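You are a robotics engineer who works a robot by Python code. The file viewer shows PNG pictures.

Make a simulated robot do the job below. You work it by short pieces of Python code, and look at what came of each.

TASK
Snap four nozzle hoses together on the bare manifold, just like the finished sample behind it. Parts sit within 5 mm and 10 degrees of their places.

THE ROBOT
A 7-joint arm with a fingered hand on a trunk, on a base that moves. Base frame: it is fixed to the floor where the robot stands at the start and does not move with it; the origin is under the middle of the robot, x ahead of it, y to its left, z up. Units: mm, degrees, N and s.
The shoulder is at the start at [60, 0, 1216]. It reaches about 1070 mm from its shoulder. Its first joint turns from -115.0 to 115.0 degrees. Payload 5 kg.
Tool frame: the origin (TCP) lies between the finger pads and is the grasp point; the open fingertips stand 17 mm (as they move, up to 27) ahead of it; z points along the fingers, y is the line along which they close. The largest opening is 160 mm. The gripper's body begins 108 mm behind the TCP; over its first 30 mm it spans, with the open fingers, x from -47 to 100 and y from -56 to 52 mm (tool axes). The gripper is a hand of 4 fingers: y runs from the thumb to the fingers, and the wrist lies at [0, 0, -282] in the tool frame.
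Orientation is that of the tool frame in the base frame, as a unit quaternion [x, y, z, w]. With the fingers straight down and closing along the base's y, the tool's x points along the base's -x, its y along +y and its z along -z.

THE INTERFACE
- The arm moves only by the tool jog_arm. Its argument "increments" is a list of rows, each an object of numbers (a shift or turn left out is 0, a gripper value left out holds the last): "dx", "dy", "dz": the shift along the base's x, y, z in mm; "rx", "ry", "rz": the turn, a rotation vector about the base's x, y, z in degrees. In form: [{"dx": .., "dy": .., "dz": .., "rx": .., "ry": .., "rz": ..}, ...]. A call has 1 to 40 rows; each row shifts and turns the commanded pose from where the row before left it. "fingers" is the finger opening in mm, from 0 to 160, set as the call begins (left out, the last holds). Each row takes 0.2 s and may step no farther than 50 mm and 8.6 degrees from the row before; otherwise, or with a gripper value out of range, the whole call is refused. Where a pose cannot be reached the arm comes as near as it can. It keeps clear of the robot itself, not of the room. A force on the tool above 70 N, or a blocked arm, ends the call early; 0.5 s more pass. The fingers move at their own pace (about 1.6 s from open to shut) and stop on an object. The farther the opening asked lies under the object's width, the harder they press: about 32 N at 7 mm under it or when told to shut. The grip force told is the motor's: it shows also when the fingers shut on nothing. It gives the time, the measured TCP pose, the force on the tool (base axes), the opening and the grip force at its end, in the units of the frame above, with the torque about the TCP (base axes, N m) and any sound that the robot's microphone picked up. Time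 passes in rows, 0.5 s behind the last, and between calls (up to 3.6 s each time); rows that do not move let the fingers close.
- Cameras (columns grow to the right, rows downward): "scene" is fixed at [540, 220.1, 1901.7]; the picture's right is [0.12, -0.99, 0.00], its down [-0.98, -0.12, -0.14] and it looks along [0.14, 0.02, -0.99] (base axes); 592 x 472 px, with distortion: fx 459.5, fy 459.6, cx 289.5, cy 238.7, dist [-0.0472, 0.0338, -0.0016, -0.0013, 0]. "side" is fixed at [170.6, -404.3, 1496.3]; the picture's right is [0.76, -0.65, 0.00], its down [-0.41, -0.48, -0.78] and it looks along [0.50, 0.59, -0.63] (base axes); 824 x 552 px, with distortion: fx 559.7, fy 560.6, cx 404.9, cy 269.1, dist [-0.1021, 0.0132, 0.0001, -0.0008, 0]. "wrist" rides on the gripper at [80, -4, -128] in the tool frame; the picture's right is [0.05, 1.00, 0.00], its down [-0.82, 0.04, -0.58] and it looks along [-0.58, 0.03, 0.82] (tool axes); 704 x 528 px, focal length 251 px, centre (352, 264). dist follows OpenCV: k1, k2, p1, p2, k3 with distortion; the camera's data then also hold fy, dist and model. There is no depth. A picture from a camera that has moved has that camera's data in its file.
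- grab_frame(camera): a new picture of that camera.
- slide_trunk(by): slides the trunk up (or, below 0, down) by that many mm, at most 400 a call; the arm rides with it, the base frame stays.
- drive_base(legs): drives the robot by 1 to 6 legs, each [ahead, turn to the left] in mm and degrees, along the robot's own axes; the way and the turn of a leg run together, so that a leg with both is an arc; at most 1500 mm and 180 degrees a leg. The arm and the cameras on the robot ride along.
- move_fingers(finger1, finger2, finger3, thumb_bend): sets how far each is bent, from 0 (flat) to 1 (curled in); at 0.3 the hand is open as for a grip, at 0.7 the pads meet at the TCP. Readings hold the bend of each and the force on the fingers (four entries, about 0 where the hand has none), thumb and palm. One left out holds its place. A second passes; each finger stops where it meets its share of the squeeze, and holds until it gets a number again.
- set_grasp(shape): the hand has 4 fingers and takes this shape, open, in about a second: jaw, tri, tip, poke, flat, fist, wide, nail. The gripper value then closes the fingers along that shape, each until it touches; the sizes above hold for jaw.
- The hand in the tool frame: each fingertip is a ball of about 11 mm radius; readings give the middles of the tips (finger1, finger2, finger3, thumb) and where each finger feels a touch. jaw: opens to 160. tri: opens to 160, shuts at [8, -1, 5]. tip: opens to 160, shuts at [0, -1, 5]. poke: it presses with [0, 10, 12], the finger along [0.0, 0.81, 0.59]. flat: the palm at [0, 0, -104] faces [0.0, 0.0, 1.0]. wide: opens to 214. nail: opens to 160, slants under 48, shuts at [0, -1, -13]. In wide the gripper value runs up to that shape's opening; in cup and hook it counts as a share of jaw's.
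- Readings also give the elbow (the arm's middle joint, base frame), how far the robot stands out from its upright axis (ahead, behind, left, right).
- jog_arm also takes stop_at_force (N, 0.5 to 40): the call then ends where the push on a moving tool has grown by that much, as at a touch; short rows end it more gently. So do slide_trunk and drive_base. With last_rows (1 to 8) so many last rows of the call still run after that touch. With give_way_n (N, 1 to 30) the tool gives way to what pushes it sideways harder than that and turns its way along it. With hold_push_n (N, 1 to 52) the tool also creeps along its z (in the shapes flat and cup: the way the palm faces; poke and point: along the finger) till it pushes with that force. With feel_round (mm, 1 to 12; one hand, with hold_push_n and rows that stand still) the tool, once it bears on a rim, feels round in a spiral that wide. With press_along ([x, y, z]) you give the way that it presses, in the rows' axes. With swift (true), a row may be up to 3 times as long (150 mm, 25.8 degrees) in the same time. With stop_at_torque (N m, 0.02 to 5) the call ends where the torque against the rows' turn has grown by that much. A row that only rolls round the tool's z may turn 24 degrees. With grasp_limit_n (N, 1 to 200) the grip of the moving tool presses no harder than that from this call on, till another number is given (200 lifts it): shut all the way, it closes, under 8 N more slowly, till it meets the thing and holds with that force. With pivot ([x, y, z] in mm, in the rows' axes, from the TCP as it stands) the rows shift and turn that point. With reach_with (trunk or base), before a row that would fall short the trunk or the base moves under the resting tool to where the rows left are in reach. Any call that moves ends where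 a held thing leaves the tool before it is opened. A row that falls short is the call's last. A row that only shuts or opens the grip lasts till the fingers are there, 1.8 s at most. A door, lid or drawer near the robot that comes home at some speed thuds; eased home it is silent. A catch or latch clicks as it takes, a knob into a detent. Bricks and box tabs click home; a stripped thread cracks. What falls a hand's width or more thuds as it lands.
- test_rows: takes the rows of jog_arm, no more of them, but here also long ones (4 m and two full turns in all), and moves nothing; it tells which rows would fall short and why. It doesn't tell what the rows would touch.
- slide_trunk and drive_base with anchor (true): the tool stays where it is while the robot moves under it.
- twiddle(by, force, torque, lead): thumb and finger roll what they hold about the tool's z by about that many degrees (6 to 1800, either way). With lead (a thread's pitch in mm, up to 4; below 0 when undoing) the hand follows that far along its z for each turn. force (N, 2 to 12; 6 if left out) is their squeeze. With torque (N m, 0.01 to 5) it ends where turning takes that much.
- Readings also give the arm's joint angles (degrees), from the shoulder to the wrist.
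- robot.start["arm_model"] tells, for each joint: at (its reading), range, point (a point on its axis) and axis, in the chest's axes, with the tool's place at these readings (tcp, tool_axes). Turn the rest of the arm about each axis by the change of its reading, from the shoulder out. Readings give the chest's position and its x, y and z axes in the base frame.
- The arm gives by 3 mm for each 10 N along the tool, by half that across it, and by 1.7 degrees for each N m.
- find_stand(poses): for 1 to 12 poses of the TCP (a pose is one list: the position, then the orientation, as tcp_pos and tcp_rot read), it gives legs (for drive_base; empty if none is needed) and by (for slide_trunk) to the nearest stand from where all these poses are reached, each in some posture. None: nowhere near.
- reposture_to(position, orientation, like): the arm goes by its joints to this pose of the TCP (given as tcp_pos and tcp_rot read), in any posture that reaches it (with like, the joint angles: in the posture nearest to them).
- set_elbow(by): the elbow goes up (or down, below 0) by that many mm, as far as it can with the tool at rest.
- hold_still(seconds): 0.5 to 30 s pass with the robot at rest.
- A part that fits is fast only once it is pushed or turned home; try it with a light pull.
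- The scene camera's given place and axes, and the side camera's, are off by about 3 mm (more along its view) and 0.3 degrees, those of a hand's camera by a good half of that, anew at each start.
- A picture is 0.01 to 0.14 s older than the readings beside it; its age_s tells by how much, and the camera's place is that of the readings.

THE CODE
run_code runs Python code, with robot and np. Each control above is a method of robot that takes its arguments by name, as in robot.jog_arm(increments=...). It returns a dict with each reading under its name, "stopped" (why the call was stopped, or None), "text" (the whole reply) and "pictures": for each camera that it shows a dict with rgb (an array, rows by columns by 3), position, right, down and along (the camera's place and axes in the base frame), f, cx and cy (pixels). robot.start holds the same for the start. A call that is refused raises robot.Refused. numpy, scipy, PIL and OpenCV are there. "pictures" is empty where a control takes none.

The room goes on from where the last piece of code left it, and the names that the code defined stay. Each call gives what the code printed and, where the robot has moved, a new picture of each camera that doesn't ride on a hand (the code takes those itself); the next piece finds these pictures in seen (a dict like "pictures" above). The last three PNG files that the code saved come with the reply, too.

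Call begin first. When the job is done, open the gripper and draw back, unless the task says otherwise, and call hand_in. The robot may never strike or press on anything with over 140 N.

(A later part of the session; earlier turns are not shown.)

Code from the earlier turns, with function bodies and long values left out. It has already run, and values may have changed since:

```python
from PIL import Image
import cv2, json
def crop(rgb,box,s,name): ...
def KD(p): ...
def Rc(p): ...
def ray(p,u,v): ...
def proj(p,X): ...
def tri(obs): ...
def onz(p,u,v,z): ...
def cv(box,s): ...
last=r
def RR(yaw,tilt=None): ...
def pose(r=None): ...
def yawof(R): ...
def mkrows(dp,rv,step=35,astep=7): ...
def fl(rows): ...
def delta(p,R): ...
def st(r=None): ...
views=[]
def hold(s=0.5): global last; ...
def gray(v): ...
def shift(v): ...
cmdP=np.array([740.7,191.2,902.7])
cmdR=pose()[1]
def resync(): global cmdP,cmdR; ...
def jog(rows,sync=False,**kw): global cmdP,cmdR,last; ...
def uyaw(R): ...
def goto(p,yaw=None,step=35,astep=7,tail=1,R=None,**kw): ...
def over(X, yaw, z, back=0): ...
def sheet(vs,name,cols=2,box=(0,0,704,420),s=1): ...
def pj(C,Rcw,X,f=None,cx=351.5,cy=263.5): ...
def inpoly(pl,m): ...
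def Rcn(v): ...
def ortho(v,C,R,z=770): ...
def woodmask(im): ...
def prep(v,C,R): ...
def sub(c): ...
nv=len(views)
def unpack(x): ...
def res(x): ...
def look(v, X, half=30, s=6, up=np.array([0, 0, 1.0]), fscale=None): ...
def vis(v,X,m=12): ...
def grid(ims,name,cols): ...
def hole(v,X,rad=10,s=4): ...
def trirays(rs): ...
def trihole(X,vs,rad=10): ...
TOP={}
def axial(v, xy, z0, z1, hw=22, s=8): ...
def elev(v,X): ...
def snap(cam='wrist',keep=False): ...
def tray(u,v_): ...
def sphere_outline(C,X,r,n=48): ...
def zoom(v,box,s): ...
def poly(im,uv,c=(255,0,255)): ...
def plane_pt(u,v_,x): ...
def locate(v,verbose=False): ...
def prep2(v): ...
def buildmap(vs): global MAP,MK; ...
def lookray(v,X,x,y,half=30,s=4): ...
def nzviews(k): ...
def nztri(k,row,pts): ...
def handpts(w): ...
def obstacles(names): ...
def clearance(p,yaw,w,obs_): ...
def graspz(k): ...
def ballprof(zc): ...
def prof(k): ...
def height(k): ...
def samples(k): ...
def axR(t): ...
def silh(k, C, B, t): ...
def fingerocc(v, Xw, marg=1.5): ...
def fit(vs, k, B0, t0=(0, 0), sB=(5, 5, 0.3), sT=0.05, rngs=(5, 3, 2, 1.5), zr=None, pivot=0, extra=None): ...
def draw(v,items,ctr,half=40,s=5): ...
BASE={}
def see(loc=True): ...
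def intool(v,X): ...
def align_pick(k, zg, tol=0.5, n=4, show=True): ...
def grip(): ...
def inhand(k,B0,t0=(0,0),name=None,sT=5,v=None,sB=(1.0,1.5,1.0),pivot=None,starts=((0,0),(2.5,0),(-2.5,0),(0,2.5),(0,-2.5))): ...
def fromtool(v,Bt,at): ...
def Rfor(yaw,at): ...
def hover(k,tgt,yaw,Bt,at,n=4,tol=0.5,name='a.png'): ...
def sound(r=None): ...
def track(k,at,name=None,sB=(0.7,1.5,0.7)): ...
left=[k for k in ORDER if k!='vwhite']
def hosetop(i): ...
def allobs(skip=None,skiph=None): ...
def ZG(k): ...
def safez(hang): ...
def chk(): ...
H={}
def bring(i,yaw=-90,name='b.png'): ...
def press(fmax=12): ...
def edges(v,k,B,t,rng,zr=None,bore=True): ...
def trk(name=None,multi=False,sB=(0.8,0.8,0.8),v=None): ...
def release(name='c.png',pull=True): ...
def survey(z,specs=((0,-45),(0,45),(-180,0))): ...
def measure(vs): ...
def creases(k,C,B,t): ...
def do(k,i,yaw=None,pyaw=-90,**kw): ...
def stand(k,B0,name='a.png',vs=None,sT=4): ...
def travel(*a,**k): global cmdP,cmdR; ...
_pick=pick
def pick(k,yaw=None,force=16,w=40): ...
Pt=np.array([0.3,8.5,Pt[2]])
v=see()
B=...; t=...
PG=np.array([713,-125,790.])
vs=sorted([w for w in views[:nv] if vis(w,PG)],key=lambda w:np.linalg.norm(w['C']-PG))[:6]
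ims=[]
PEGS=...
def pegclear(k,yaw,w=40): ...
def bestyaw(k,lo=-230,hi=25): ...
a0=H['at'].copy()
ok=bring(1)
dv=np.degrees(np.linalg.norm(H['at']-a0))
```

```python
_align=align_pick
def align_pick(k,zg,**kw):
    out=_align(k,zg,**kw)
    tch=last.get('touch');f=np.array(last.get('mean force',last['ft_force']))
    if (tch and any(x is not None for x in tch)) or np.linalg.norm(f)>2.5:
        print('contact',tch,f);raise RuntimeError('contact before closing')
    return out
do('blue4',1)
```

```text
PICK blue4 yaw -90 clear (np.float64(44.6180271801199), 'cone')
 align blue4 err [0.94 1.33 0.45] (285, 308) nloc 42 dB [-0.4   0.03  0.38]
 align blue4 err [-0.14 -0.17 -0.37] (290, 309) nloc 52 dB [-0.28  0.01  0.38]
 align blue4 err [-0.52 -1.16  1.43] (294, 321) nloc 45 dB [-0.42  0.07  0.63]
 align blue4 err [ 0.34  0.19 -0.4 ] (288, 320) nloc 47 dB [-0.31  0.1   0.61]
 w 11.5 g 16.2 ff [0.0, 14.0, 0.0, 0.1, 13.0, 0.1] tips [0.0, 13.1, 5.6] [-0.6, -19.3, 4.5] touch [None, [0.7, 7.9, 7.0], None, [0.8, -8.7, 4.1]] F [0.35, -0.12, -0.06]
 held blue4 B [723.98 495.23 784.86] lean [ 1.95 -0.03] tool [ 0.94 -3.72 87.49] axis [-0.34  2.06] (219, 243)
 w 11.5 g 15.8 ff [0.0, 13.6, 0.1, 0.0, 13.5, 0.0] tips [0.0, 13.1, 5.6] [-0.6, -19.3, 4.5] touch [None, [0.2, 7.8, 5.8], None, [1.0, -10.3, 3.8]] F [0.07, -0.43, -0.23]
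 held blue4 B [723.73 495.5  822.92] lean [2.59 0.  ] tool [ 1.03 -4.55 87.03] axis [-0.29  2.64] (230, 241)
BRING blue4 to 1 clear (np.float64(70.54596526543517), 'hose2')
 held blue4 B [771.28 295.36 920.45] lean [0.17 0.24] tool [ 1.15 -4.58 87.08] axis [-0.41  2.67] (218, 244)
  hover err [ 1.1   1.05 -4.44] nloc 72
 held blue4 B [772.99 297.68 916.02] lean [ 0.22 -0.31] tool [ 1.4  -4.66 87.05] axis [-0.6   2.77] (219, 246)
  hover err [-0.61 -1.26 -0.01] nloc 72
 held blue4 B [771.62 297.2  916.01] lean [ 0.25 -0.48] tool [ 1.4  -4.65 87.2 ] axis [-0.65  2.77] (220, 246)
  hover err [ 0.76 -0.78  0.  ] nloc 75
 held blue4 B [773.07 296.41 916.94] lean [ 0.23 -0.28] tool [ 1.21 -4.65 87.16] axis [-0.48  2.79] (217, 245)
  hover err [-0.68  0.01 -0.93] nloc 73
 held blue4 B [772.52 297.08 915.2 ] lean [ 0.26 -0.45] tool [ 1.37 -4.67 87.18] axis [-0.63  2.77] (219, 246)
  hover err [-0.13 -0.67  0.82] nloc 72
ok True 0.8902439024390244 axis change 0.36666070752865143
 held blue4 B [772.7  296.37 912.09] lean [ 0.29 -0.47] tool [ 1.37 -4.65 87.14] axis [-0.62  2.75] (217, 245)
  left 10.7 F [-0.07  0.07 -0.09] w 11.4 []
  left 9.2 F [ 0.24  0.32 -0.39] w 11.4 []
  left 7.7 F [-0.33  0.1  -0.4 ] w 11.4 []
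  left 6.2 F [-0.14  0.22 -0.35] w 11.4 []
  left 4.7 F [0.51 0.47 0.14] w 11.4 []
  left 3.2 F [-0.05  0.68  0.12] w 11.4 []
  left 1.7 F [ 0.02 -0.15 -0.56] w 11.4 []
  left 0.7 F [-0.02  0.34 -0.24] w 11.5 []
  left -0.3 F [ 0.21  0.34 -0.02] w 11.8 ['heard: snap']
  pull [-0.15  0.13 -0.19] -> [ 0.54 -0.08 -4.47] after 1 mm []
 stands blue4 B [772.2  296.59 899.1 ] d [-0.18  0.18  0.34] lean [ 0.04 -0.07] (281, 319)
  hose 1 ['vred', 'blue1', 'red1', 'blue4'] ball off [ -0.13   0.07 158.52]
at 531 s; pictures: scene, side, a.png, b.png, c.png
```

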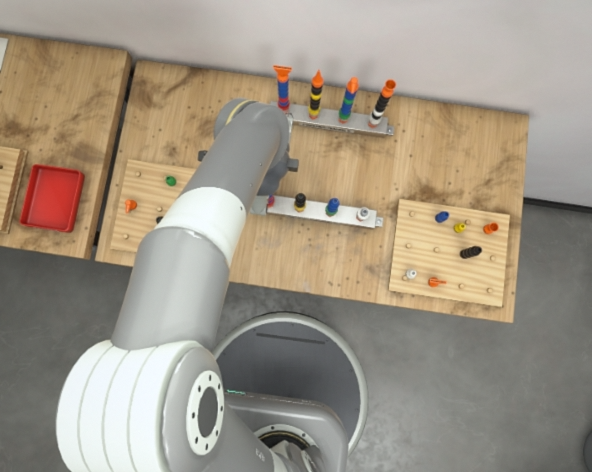

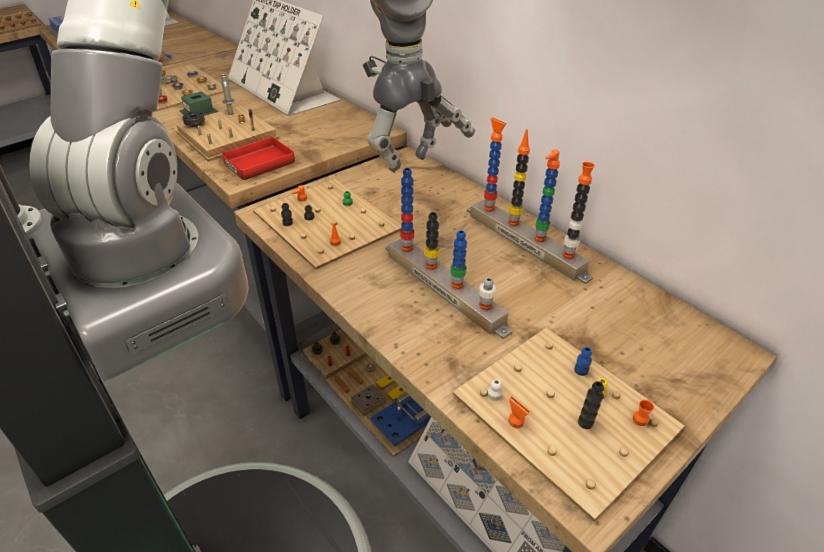

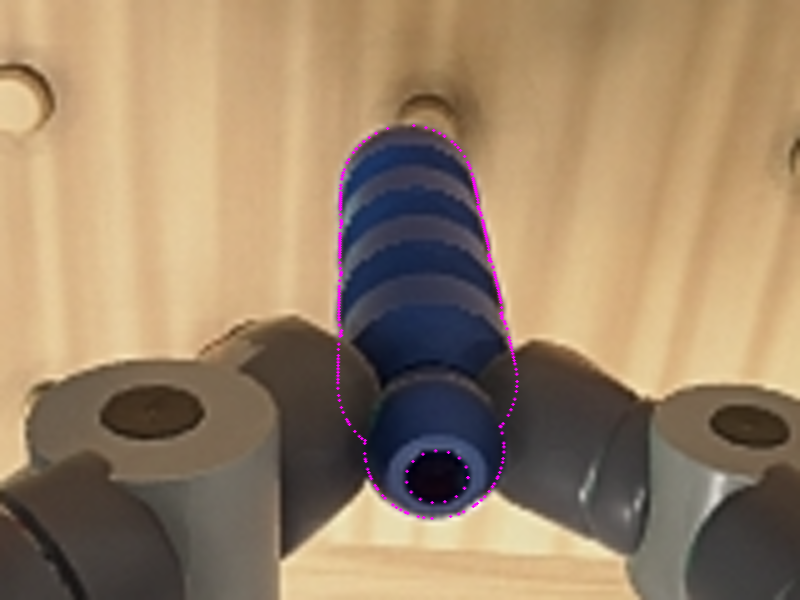

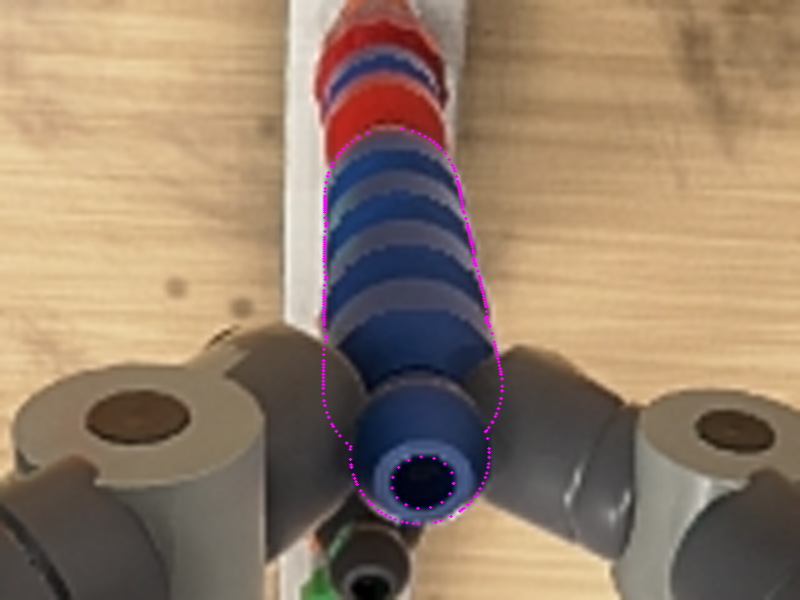

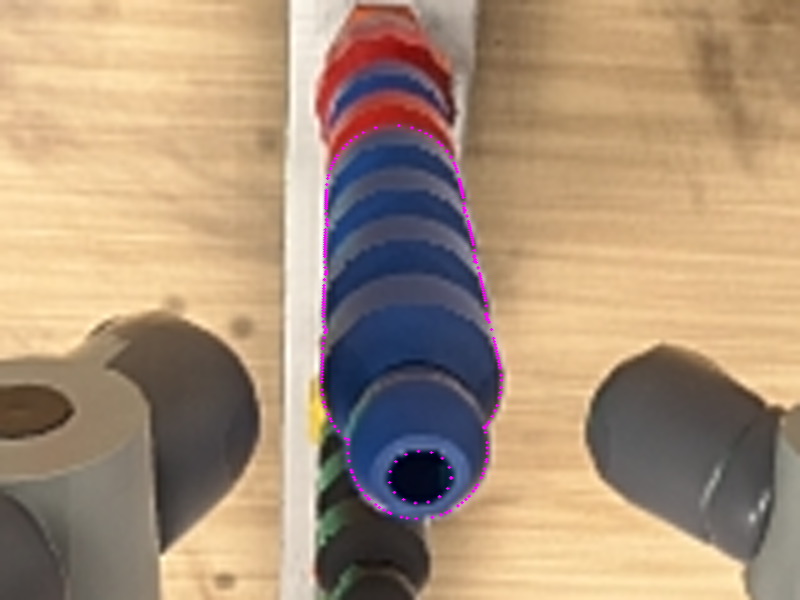

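```python
k='black1'
for y in range(-240,30,15): print(y,round(clearance(BASE[k]+[0,0,ZG(k)],y,40,allobs(k))[0]),round(pegclear(k,y)),end=' | ')
print(bestyaw(k))
do('black1',4)
```

```text
-240 12 0 | -225 22 8 | -210 -3 15 | -195 -15 20 | -180 -4 25 | -165 -12 30 | -150 10 28 | -135 -2 22 | -120 -13 15 | -105 -17 12 | -90 -14 5 | -75 -2 -3 | -60 9 0 | -45 17 8 | -30 16 15 | -15 16 20 | 0 16 25 | 15 22 28 | (15, (np.float64(22.2), np.float64(27.7)))
PICK black1 yaw 15 clear (np.float64(22.214278331285918), 'black2')
 align black1 err [ 2.12 -1.06 -0.72] (151, 159) nloc 31 dB [0.04 0.07 0.03]
 align black1 err [-0.17  0.54  0.44] (155, 160) nloc 30 dB [-0.02  0.22  0.05]
 align black1 err [-0.66 -0.33  0.76] (154, 166) nloc 16 dB [0.08 0.14 0.08]
 align black1 err [-0.34 -0.17  0.51] (149, 163) nloc 16 dB [0.1  0.23 0.08]
 w 16.5 g 5.3 ff [0.0, 3.4, 0.0, 0.1, 3.1, 0.0] tips [0.1, 15.4, 6.3] [-0.9, -21.8, 4.2] touch [None, [-0.4, 9.3, 11.1], None, [1.5, -13.3, 8.9]] F [-0.35, 0.58, 0.89]
 held black1 B [699.77 551.81 783.69] lean [0.36 0.38] tool [ 0.31 -2.95 27.63] axis [-0.42  0.27] (95, 99)
 w 11.3 g 16.0 ff [0.0, 15.0, 0.0, 0.0, 13.7, 0.0] tips [0.0, 12.1, 4.6] [0.6, -18.2, 3.3] touch [None, [0.7, 5.1, 6.5], None, [-0.5, -12.0, 5.2]] F [0.2, -0.22, 0.06]
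 held black1 B [699.76 549.77 820.74] lean [-0.89  2.86] tool [ 0.98 -4.8  27.27] axis [0.12 2.99] (83, 83)
BRING black1 to 4 clear (np.float64(53.85919896863284), 'hose3')
 held black1 B [764.8   71.09 879.69] lean [0.73 0.15] tool [ 1.19 -5.15 26.86] axis [0.19 3.81] (77, 81)
  hover err [ 2.29  0.2  -3.79] nloc 76
 held black1 B [767.28  71.6  876.23] lean [0.86 0.12] tool [ 1.19 -5.26 26.95] axis [0.16 4.03] (78, 83)
  hover err [-0.19 -0.32 -0.33] nloc 78
ok True 0.9397590361445783 axis change 1.0479049232769808
 held black1 B [767.38  70.89 870.98] lean [1.05 0.19] tool [ 1.16 -5.33 26.88] axis [0.22 4.19] (75, 82)
  left 10.8 F [-0.41 -0.09 -0.24] w 11.3 []
  left 9.2 F [-0.24  0.06 -0.23] w 11.3 []
  left 7.8 F [-0.3  -0.25 -0.11] w 11.3 []
  left 6.2 F [-0.02 -0.07  0.19] w 11.3 []
  left 4.8 F [-0.74  0.03  0.36] w 11.2 []
  left 3.2 F [-0.76  0.06  0.19] w 11.2 []
  left 1.8 F [-1.33  1.16 -1.27] w 11.1 ['heard: snap']
  pull [-2.01  1.46 -2.42] -> [-1.55  2.26 -5.16] after 1 mm []
 stands black1 B [767.02  71.36 858.89] d [-0.07  0.07  0.24] lean [0.01 0.59] (153, 165)
  hose 4 ['vwhite', 'black1'] ball off [-0.06  0.34 58.26]
at 572 s; pictures: scene, side, a.png, b.png, c.png
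```

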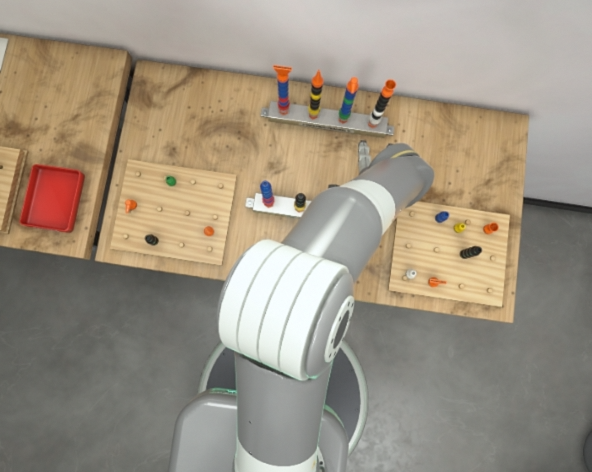

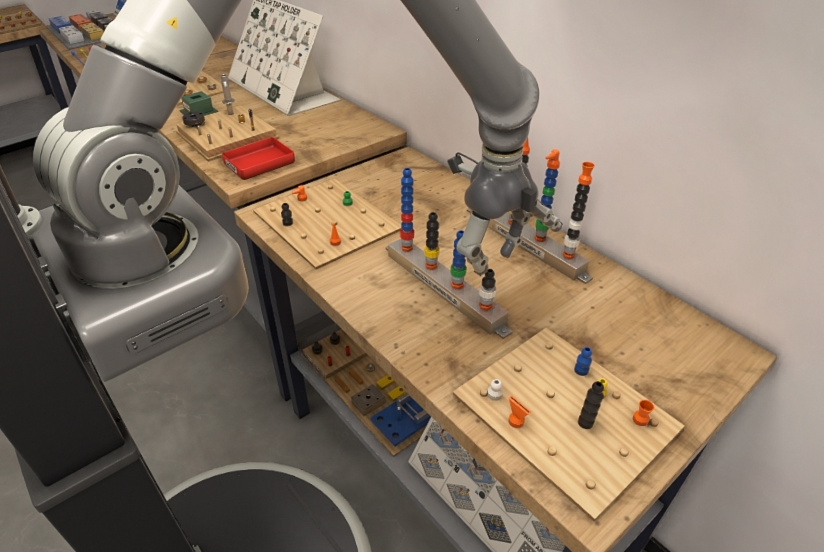

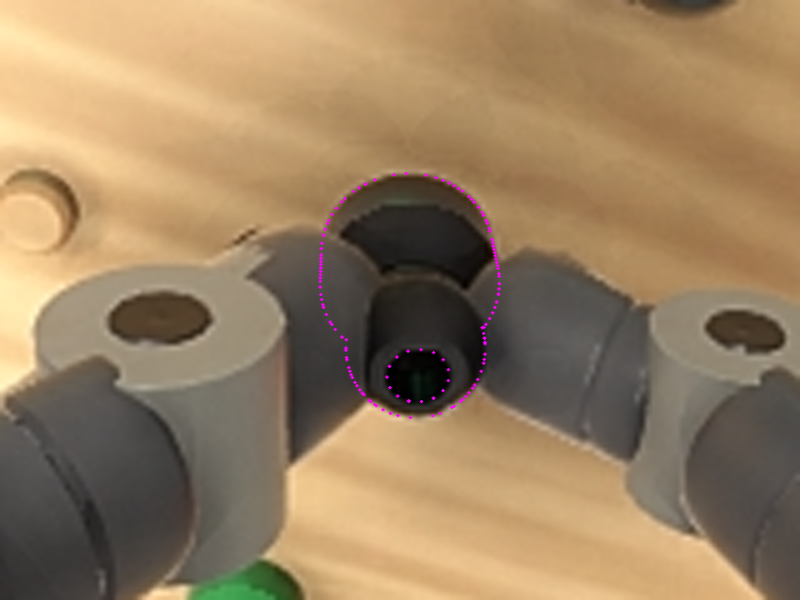

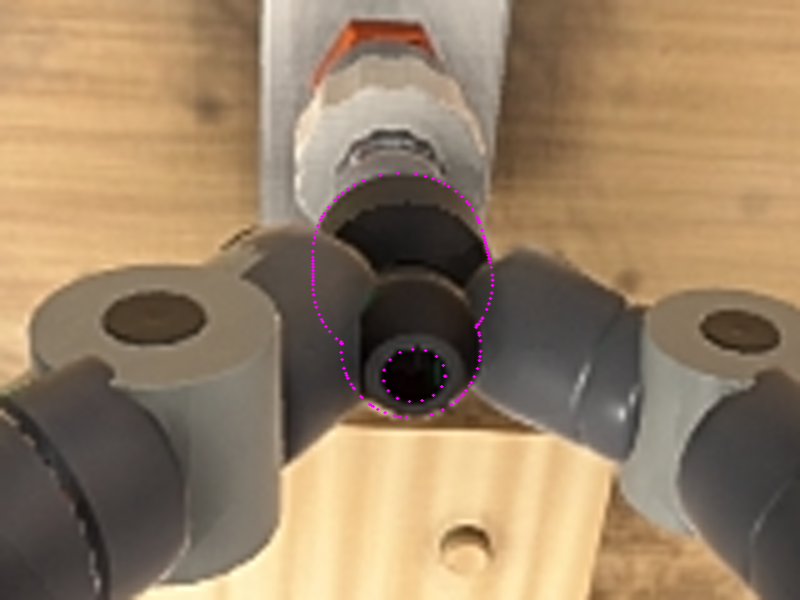

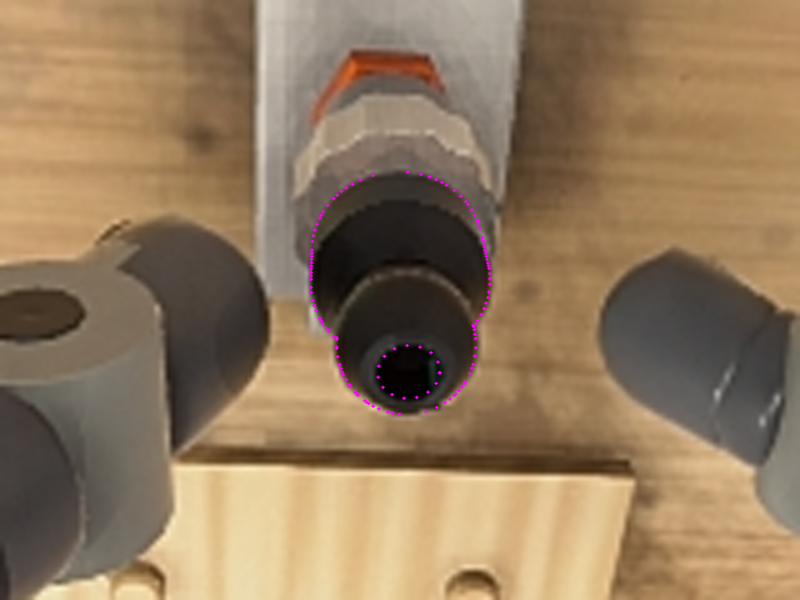

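```python
print(bestyaw('white1'))
do('white1',4)
```

```text
(-85, (np.float64(23.4), np.float64(9.5)))
PICK white1 yaw -85 clear (np.float64(23.362973177321727), 'blue2')
 align white1 err [-0.13  2.2   1.32] (122, 159) nloc 7 dB [0.21 0.13 0.29]
 align white1 err [ 0.09 -1.14 -0.34] (122, 157) nloc 8 dB [ 0.07 -0.09  0.27]
 align white1 err [-0.04 -0.2   1.05] (134, 164) nloc 6 dB [0.12 0.56 0.47]
 align white1 err [-0.21 -0.36 -0.99] (136, 164) nloc 5 dB [0.07 0.45 0.44]
 align white1 err [-0.26  0.69  0.28] (140, 166) nloc 4 dB [0.19 0.43 0.45]
 align white1 err [ 0.55 -0.07  0.27] (140, 166) nloc 5 dB [-0.08  0.47  0.46]
 w 14.0 g 16.1 ff [0.1, 14.5, 0.1, 0.1, 13.0, 0.0] tips [0.3, 13.9, 6.6] [-0.2, -19.3, 3.3] touch [None, [-0.3, 7.6, 7.3], None, [-0.3, -9.9, 4.0]] F [0.71, -0.32, 0.69]
 held white1 B [643.57 -68.73 785.65] lean [2.99 2.72] tool [-3.03 -2.35 26.98] axis [2.55 3.31] (72, 83)
 w 13.9 g 15.7 ff [0.0, 13.7, 0.1, 0.1, 13.2, 0.1] tips [0.3, 13.9, 6.6] [-0.2, -19.3, 3.3] touch [None, [0.9, 7.5, 5.5], None, [1.0, -10.2, 4.9]] F [0.24, 0.16, -0.18]
 held white1 B [642.3  -68.64 822.58] lean [4.21 1.8 ] tool [-2.39 -3.04 26.72] axis [1.52 4.41] (78, 84)
BRING white1 to 4 clear (np.float64(54.51252413425641), 'hose3')
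 held white1 B [766.11  71.04 900.14] lean [-0.03 -0.22] tool [-2.31 -2.97 26.83] axis [1.36 4.43] (84, 87)
  hover err [ 0.92  0.59 -4.19] nloc 78
 held white1 B [767.21  72.57 896.17] lean [ 0.03 -0.09] tool [-2.21 -2.99 26.54] axis [1.51 4.47] (80, 85)
  hover err [-0.18 -0.94 -0.21] nloc 81
 held white1 B [767.6   71.01 896.  ] lean [-0.15 -0.11] tool [-2.3  -2.94 26.75] axis [1.47 4.35] (80, 86)
  hover err [-0.58  0.62 -0.05] nloc 83
 held white1 B [766.36  71.94 895.99] lean [-0.03 -0.18] tool [-2.28 -3.   26.73] axis [1.43 4.47] (78, 85)
  hover err [ 0.66 -0.31 -0.04] nloc 79
 held white1 B [767.5   72.15 895.94] lean [-0.09 -0.15] tool [-2.19 -2.98 26.54] axis [1.43 4.41] (81, 86)
  hover err [-0.47 -0.52  0.01] nloc 83
ok True 0.9418604651162791 axis change 0.0860018055095219
 held white1 B [767.63  71.45 890.7 ] lean [ 0.03 -0.16] tool [-2.16 -3.03 26.51] axis [1.45 4.54] (80, 86)
  left 10.8 F [ 0.14  0.31 -0.11] w 14.0 []
  left 9.3 F [ 0.02 -0.28 -0.2 ] w 14.0 []
  left 7.8 F [-0.21  0.15 -0.08] w 14.1 []
  left 6.3 F [-0.06 -0.04 -0.05] w 14.1 []
  left 4.8 F [ 0.41  0.61 -0.23] w 14.1 []
  left 3.3 F [ 0.18 -0.57 -0.24] w 14.1 []
  left 1.8 F [-0.18 -0.24  0.46] w 14.1 []
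  left 0.8 F [ 0.56  0.09 -0.15] w 14.1 ['heard: snap']
  pull [0.8  0.11 0.36] -> [-0.44  0.39 -4.92] after 2 mm []
 stands white1 B [767.12  71.86 879.03] d [0.09 0.23 0.32] lean [-0.12 -1.02] (130, 166)
  hose 4 ['vwhite', 'black1', 'white1'] ball off [-0.02  0.1  78.31]
at 613 s; pictures: scene, side, a.png, b.png, c.png
```

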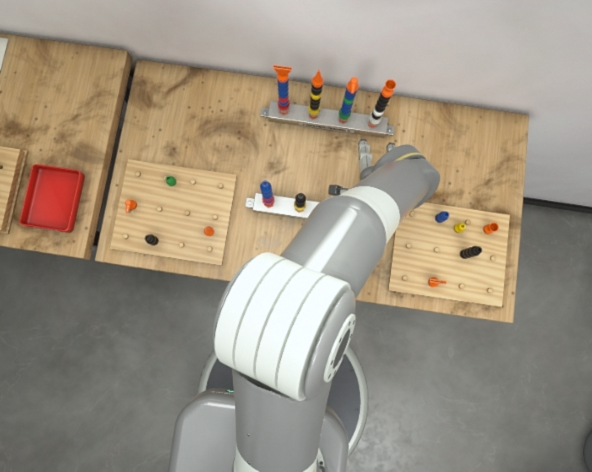

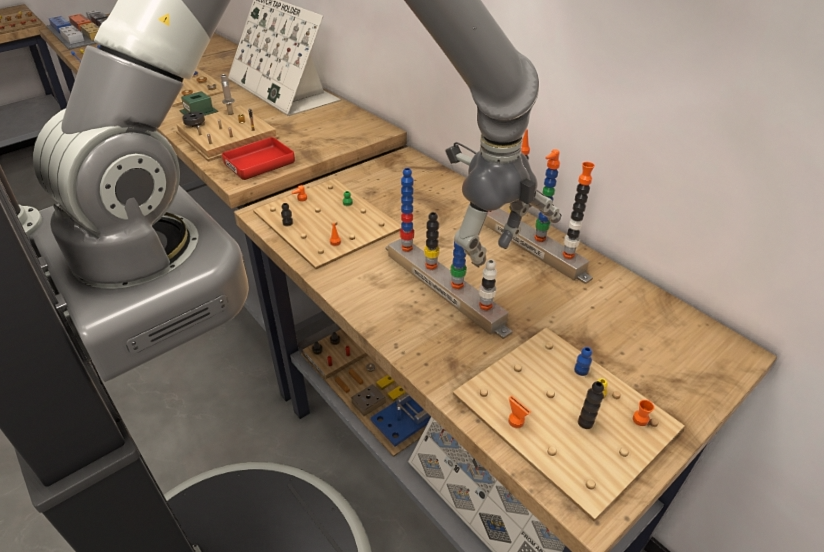

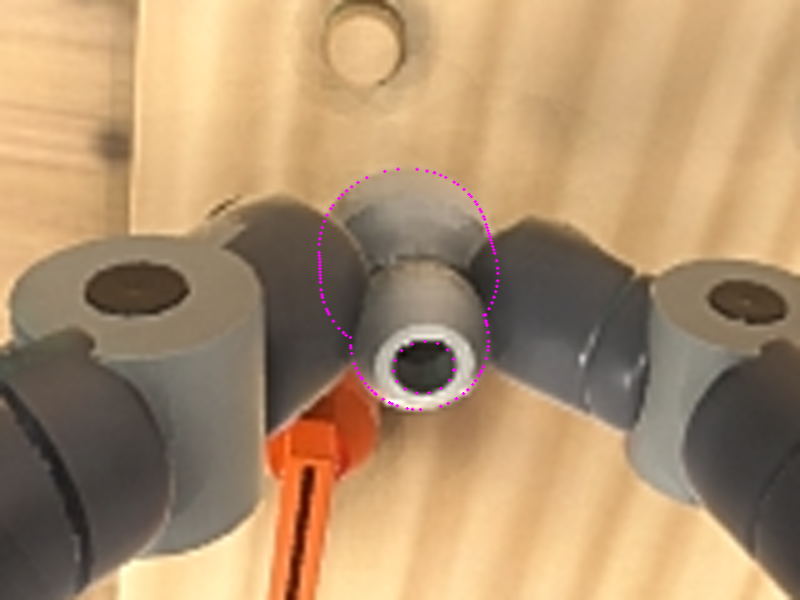

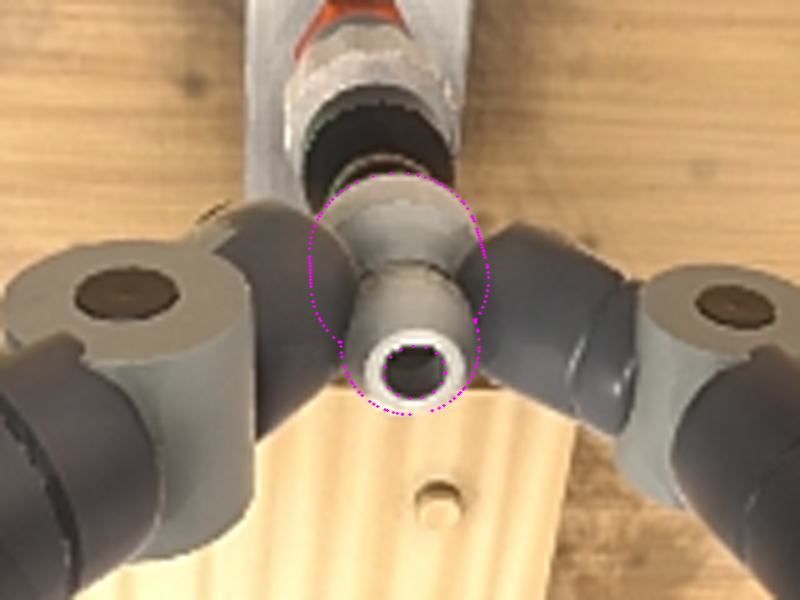

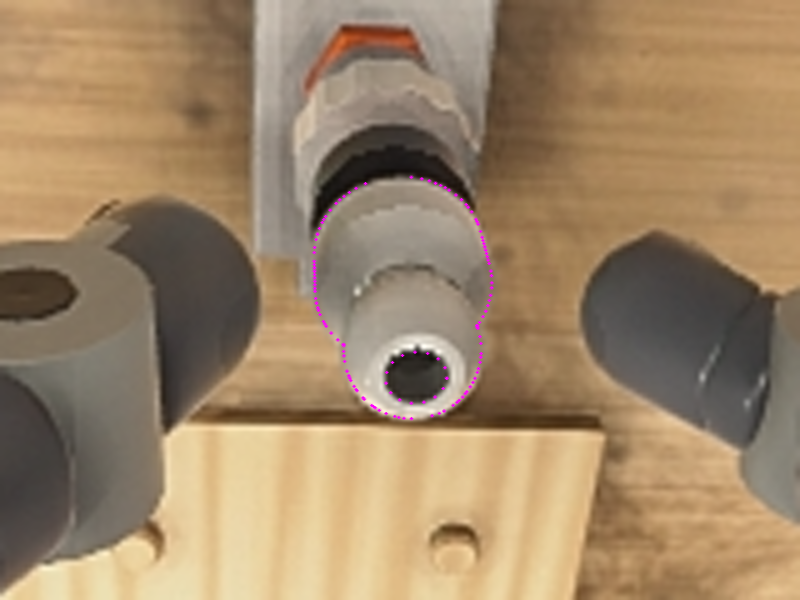

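```python
print(bestyaw('green1'))
do('green1',3)
```

```text
(-90, (np.float64(66.1), np.float64(12.5)))
PICK green1 yaw -90 clear (np.float64(66.13395591986246), 'elbow')
 align green1 err [ 0.9   0.18 -0.2 ] (142, 153) nloc 35 dB [-0.41 -0.17  0.11]
 align green1 err [-0.51  0.23  0.01] (139, 166) nloc 20 dB [-0.33 -0.36  0.24]
 w 14.6 g 5.8 ff [0.0, 4.4, 0.1, 0.0, 4.0, 0.1] tips [0.1, 18.1, 6.2] [-0.5, -17.9, 4.0] touch [None, [-0.9, 10.6, 12.4], None, [0.0, -9.4, 9.3]] F [-0.22, 0.46, 2.02]
 held green1 B [803.42 546.92 784.93] lean [ 0.33 -0.34] tool [ 0.38  0.78 27.69] axis [-0.44  0.31] (90, 97)
 w 13.9 g 4.9 ff [0.1, 3.5, 0.1, 0.0, 3.2, 0.1] tips [0.1, 18.1, 6.2] [-0.5, -17.9, 4.0] touch [None, [-1.0, 10.9, 8.9], None, [0.7, -8.6, 9.3]] F [-0.09, -0.17, 0.22]
 held green1 B [803.22 546.49 821.26] lean [2.83 0.56] tool [ 0.21  0.2  27.8 ] axis [0.47 2.75] (96, 98)
 w 13.4 g 4.7 ff [0.0, 4.0, 0.0, 0.1, 3.7, 0.1] tips [0.1, 18.1, 6.2] [-0.5, -17.9, 4.0] touch [None, [-0.5, 10.6, 9.2], None, [-0.4, -8.9, 8.1]] F [-0.14, -0.16, 0.0]
 held green1 B [802.99 546.44 821.71] lean [3.03 0.76] tool [ 0.27 -0.06 27.73] axis [0.65 2.94] (91, 95)
BRING green1 to 3 clear (np.float64(55.855696661794624), 'hose2')
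 held green1 B [768.86 145.08 940.22] lean [ 0.01 -0.7 ] tool [ 0.33  0.27 27.91] axis [-0.12  2.75] (85, 90)
  hover err [ 0.14  1.11 -4.16] nloc 81
 held green1 B [768.3  146.56 936.22] lean [ 0.67 -0.62] tool [ 0.29 -0.21 27.74] axis [-0.02  3.5 ] (73, 91)
  hover err [ 0.69 -0.37 -0.16] nloc 78
 held green1 B [768.73 146.07 935.89] lean [0.07 0.2 ] tool [ 0.22 -0.35 27.78] axis [0.07 3.83] (74, 91)
  hover err [0.26 0.12 0.17] nloc 82
ok True 0.8131868131868132 axis change 1.0675081490763052
 held green1 B [767.99 146.38 932.03] lean [ 0.25 -0.58] tool [ 0.82 -0.54 27.41] axis [-0.74  4.06] (76, 95)
  left 10.8 F [ 0.27 -0.03  0.16] w 12.6 []
  left 9.2 F [ 0.23  0.06 -0.17] w 12.6 []
  left 7.8 F [ 0.18  0.04 -0.65] w 12.6 []
  left 6.2 F [-0.29 -0.02  0.13] w 12.6 []
  left 4.8 F [-0.42  0.03  0.01] w 12.6 []
  left 3.2 F [ 0.37  0.28 -0.06] w 12.6 []
  left 1.8 F [-0.69  0.63  0.  ] w 12.6 []
  left 0.8 F [-0.26  0.04  0.01] w 12.6 []
  left -0.2 F [-0.41  0.91  0.17] w 12.6 ['heard: snap']
  pull [-0.48  0.12  0.32] -> [-0.46 -0.19 -5.15] after 2 mm []
 stands green1 B [768.72 146.61 919.12] d [-0.28  0.42  0.32] lean [-0.09 -0.13] (148, 167)
  hose 3 ['vgreen', 'blue3', 'green1'] ball off [ -0.32   0.36 118.41]
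at 656 s; pictures: scene, side, a.png, b.png, c.png
```

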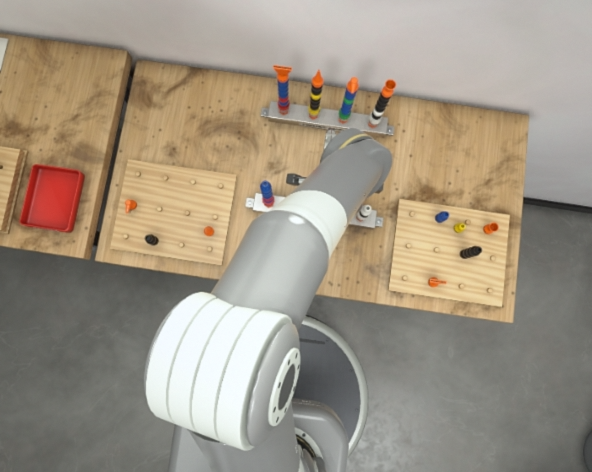

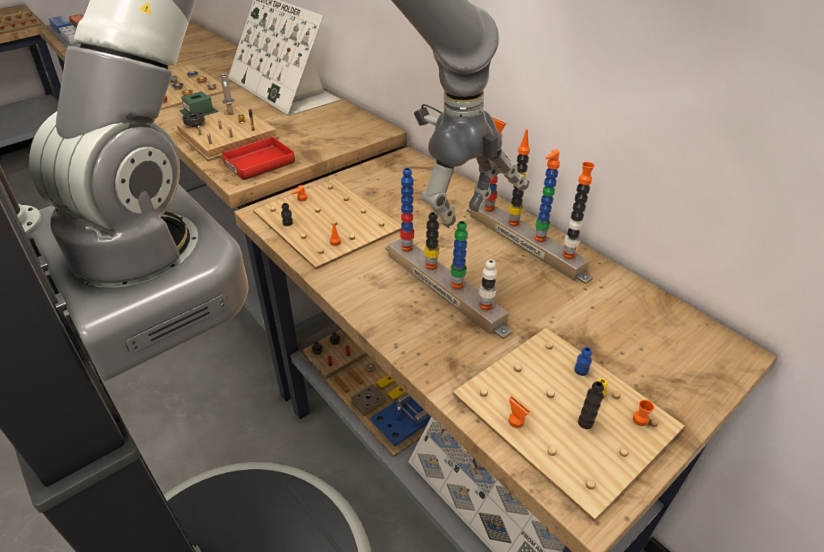

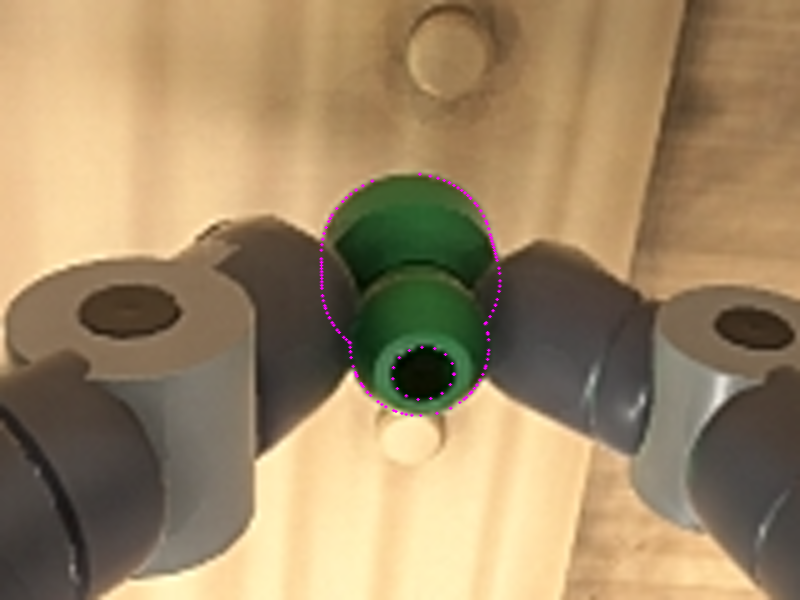

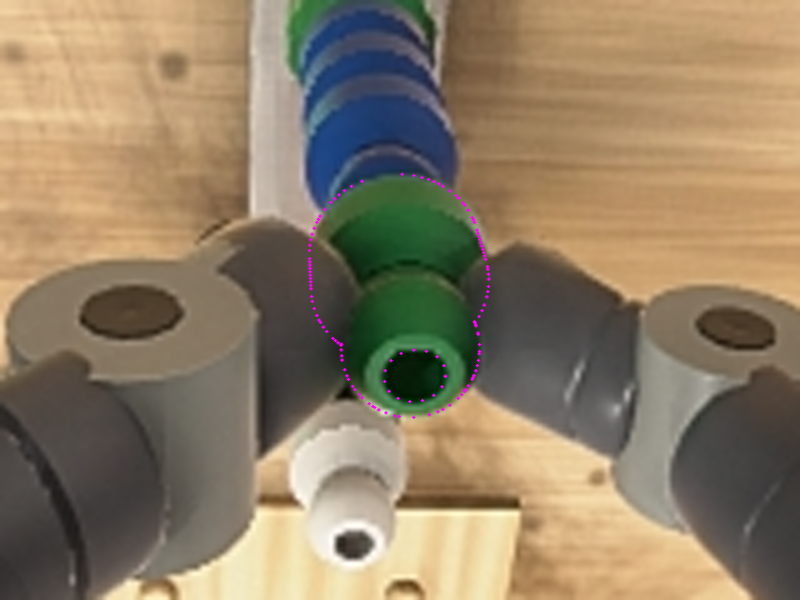

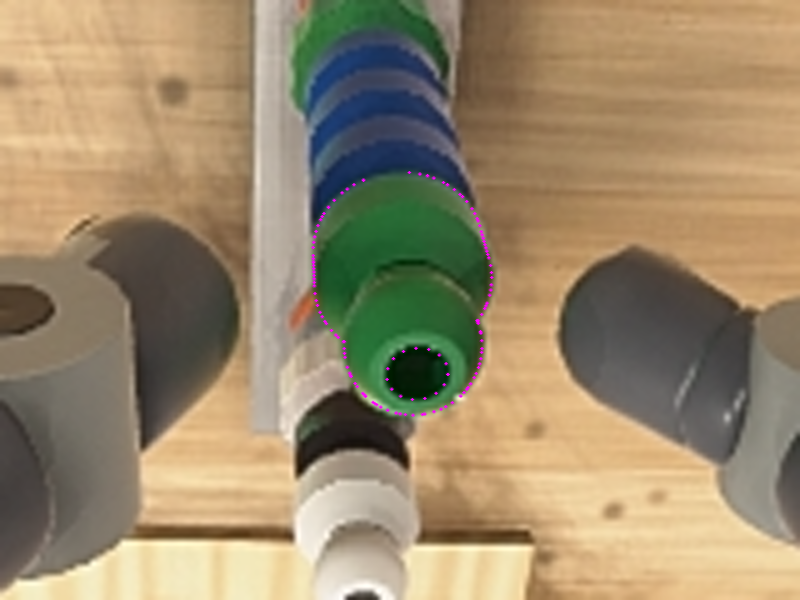

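```python
do('black4',4)
```

```text
PICK black4 yaw -90 clear (np.float64(43.72956260603548), 'yel1')
 align black4 err [-0.68  2.02 -0.3 ] (290, 303) nloc 33 dB [-0.12  0.18  0.15]
 align black4 err [ 0.65 -0.29 -0.34] (289, 308) nloc 33 dB [-0.04  0.12  0.08]
 align black4 err [-0.19 -0.66  0.33] (304, 324) nloc 19 dB [-0.09  0.05  0.17]
 align black4 err [-0.07 -0.86  0.03] (300, 320) nloc 19 dB [-0.07  0.03  0.18]
 align black4 err [ 0.36  1.07 -0.37] (299, 315) nloc 19 dB [-0.14  0.12  0.21]
 align black4 err [-0.56 -0.2  -0.18] (289, 321) nloc 19 dB [-0.05  0.06  0.13]
 w 14.1 g 15.6 ff [0.0, 13.1, 0.1, 0.0, 13.1, 0.1] tips [-0.5, 16.0, 4.2] [0.1, -17.2, 2.6] touch [None, [-0.7, 8.9, 4.8], None, [0.1, -8.2, 3.0]] F [0.32, 0.02, 0.98]
 held black4 B [ 708.79 -195.05  784.12] lean [ 2.49 -0.33] tool [-0.21 -3.01 87.62] axis [-0.32  2.62] (220, 242)
 w 14.1 g 15.8 ff [0.0, 13.1, 0.0, 0.1, 13.3, 0.1] tips [-0.5, 16.0, 4.2] [0.1, -17.2, 2.6] touch [None, [-0.9, 9.4, 5.5], None, [-1.1, -7.5, 2.8]] F [0.0, -0.35, -0.13]
 held black4 B [ 706.93 -195.32  822.33] lean [ 2.83 -0.21] tool [-0.25 -3.55 87.29] axis [-0.23  2.96] (221, 244)
BRING black4 to 4 clear (np.float64(60.99926669634749), 'hose3')
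 held black4 B [766.96  71.99 921.67] lean [ 0.26 -0.4 ] tool [-0.36 -3.6  87.27] axis [-0.21  3.09] (212, 244)
  hover err [ 0.1  -0.6  -5.66] nloc 81
 held black4 B [766.78  71.1  915.78] lean [ 0.16 -0.01] tool [-0.35 -3.6  87.25] axis [-0.23  3.1 ] (211, 242)
  hover err [0.28 0.29 0.23] nloc 84
ok True 0.871900826446281 axis change 0.14560118254708623
 held black4 B [765.99  70.95 910.4 ] lean [0.16 0.09] tool [-0.37 -3.57 87.4 ] axis [-0.27  3.08] (211, 242)
  left 10.8 F [ 0.49 -0.22  0.03] w 14.1 []
  left 9.3 F [ 0.36  0.08 -0.31] w 14.1 []
  left 7.8 F [ 0.33 -0.04 -0.12] w 14.1 []
  left 6.3 F [-0.29  0.12 -0.21] w 13.6 []
  left 4.8 F [ 0.15  0.   -0.41] w 13.6 []
  left 3.3 F [-0.43  0.11 -0.08] w 13.5 []
  left 1.8 F [-0.51 -0.13  0.21] w 13.5 []
  left 0.8 F [-0.85  0.28 -0.33] w 13.4 []
  left -0.2 F [-1.13  0.17  2.33] w 13.2 ['heard: snap']
  pull [-1.46  0.15  2.57] -> [-0.52  0.62 -4.88] after 3 mm []
 stands black4 B [766.98  71.4  899.02] d [-0.08  0.01  0.26] lean [-0.06  0.15] (290, 328)
  hose 4 ['vwhite', 'black1', 'white1', 'black4'] ball off [ -0.2    0.34 158.52]
at 699 s; pictures: scene, side, a.png, b.png, c.png
```

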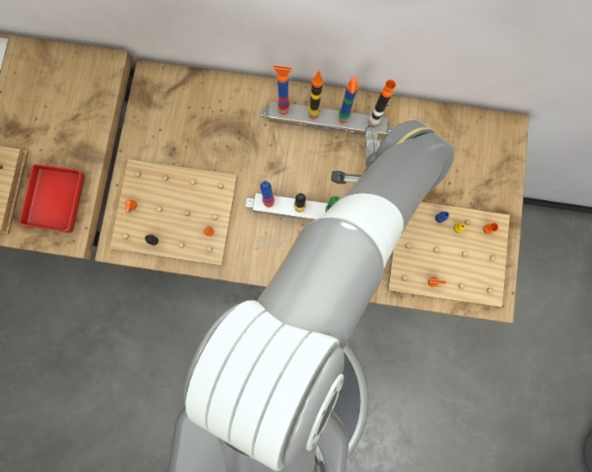

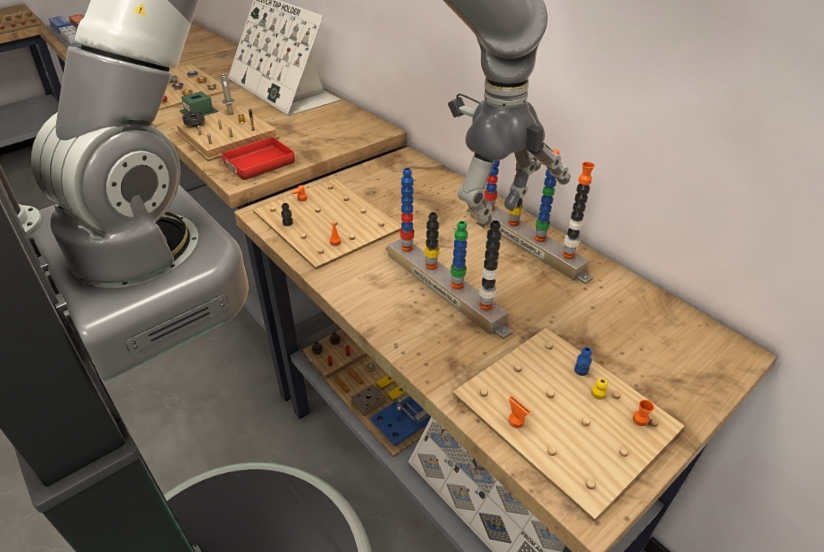

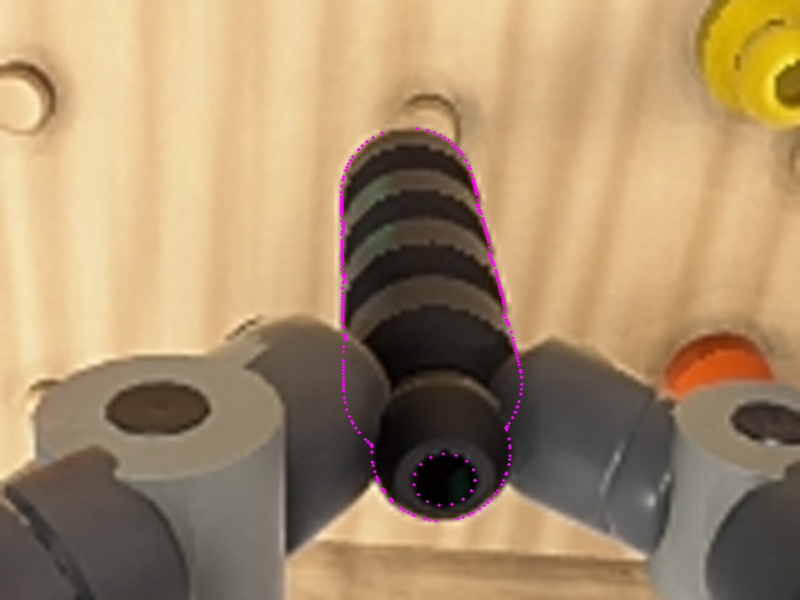

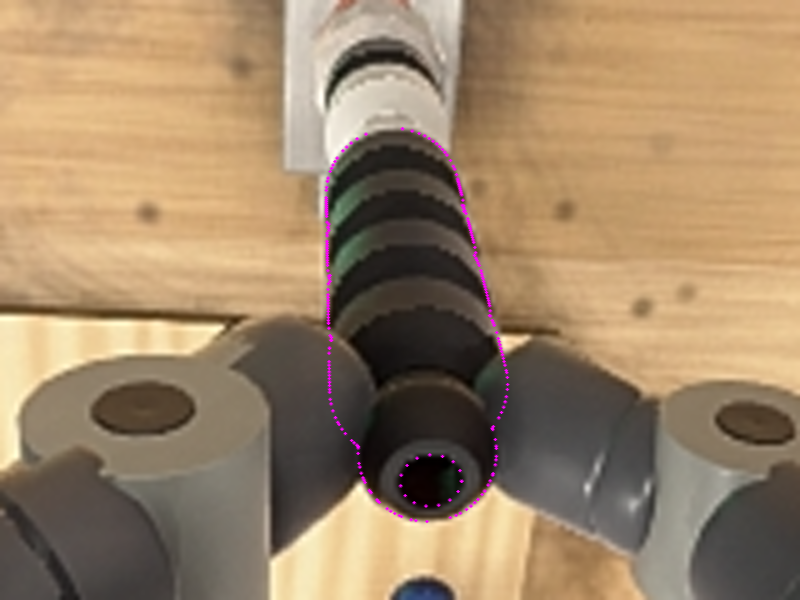

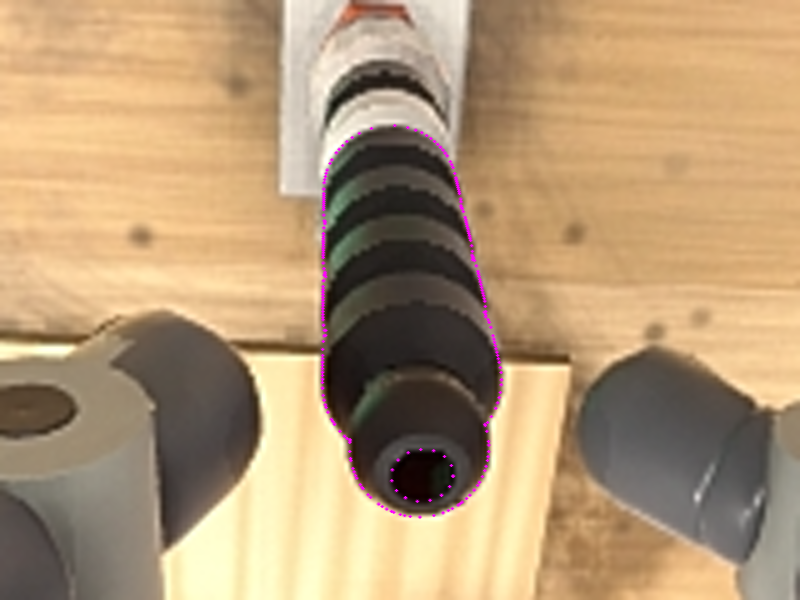

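```python
do('blue2',3)
k='yel1'
for y in range(-240,30,15): print(y,round(clearance(BASE[k]+[0,0,ZG(k)],y,40,allobs(k))[0]),round(pegclear(k,y)),end=' | ')
print(bestyaw(k))
```

```text
PICK blue2 yaw -100 clear (np.float64(31.933916280614227), 'yel1')
 align blue2 err [1.01 0.72 0.2 ] (189, 208) nloc 33 dB [ 0.25  0.03 -0.02]
 align blue2 err [-0.32 -0.39 -0.98] (192, 209) nloc 34 dB [ 0.14  0.03 -0.  ]
 align blue2 err [-0.24  0.13  0.02] (191, 219) nloc 27 dB [0.15 0.09 0.27]
 w 13.0 g 16.2 ff [0.0, 13.3, 0.0, 0.0, 13.3, 0.0] tips [0.1, 16.6, 6.1] [0.5, -18.7, 3.2] touch [None, [0.2, 7.3, 5.6], None, [-0.5, -8.2, 3.6]] F [0.37, -0.09, -0.12]
 held blue2 B [ 791.16 -126.71  785.14] lean [ 2.85 -0.77] tool [-0.42 -2.06 46.97] axis [0.05 2.97] (131, 146)
 w 13.0 g 15.7 ff [0.0, 13.3, 0.0, 0.0, 13.3, 0.1] tips [0.1, 16.6, 6.1] [0.5, -18.7, 3.2] touch [None, [1.1, 8.3, 6.7], None, [-0.9, -8.3, 3.4]] F [-0.57, 0.16, -0.13]
 held blue2 B [ 791.87 -127.35  821.23] lean [ 3.   -0.74] tool [-0.61 -2.03 47.62] axis [0.1 3.1] (140, 144)
BRING blue2 to 3 clear (np.float64(53.66366167537997), 'hose4')
 held blue2 B [768.5  146.57 960.11] lean [ 0.33 -0.17] tool [-0.35 -2.02 47.02] axis [0.05 3.2 ] (125, 141)
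  hover err [ 0.18 -0.02 -4.  ] nloc 89
 held blue2 B [769.   146.61 956.78] lean [ 0.26 -0.31] tool [-0.28 -2.01 47.14] axis [-0.12  3.18] (124, 140)
  hover err [-0.32 -0.06 -0.67] nloc 90
ok True 0.8857142857142857 axis change 0.22814949889968472
 held blue2 B [768.98 146.74 951.14] lean [ 0.39 -0.49] tool [-0.19 -2.14 47.22] axis [-0.27  3.33] (118, 136)
  left 10.8 F [-0.15  0.06 -0.11] w 12.7 []
  left 9.2 F [ 0.02 -0.19 -0.34] w 12.7 []
  left 7.8 F [-0.19 -0.02 -0.16] w 12.7 []
  left 6.2 F [-0.07 -0.32 -0.44] w 12.7 []
  left 4.8 F [-0.18 -0.42 -0.27] w 12.7 []
  left 3.2 F [-0.07  0.12 -0.19] w 12.7 []
  left 1.8 F [ 0.08 -0.06 -0.08] w 12.8 []
  left 0.8 F [-0.23  0.04 -0.28] w 12.8 []
  left -0.2 F [0.52 0.16 0.21] w 12.8 []
  left -1.2 F [ 0.49 -0.06 -0.3 ] w 12.8 []
  left -2.2 F [ 0.55 -0.71  3.55] w 12.9 ['heard: snap']
  pull [ 0.28 -0.61  3.37] -> [ 0.66 -0.28 -5.1 ] after 4 mm []
 stands blue2 B [768.68 146.57 939.14] d [0.01 0.02 0.28] lean [ 0.07 -0.07] (183, 223)
  hose 3 ['vgreen', 'blue3', 'green1', 'blue2'] ball off [ -0.25   0.32 158.52]
-240 43 25 | -225 32 19 | -210 20 14 | -195 9 13 | -180 3 12 | -165 4 5 | -150 13 -2 | -135 24 -3 | -120 36 4 | -105 47 11 | -90 55 16 | -75 51 20 | -60 41 24 | -45 31 20 | -30 21 15 | -15 12 15 | 0 8 12 | 15 9 5 | (-90, (np.float64(54.9), np.float64(16.1)))
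at 739 s; pictures: scene, side, a.png, b.png, c.png
```

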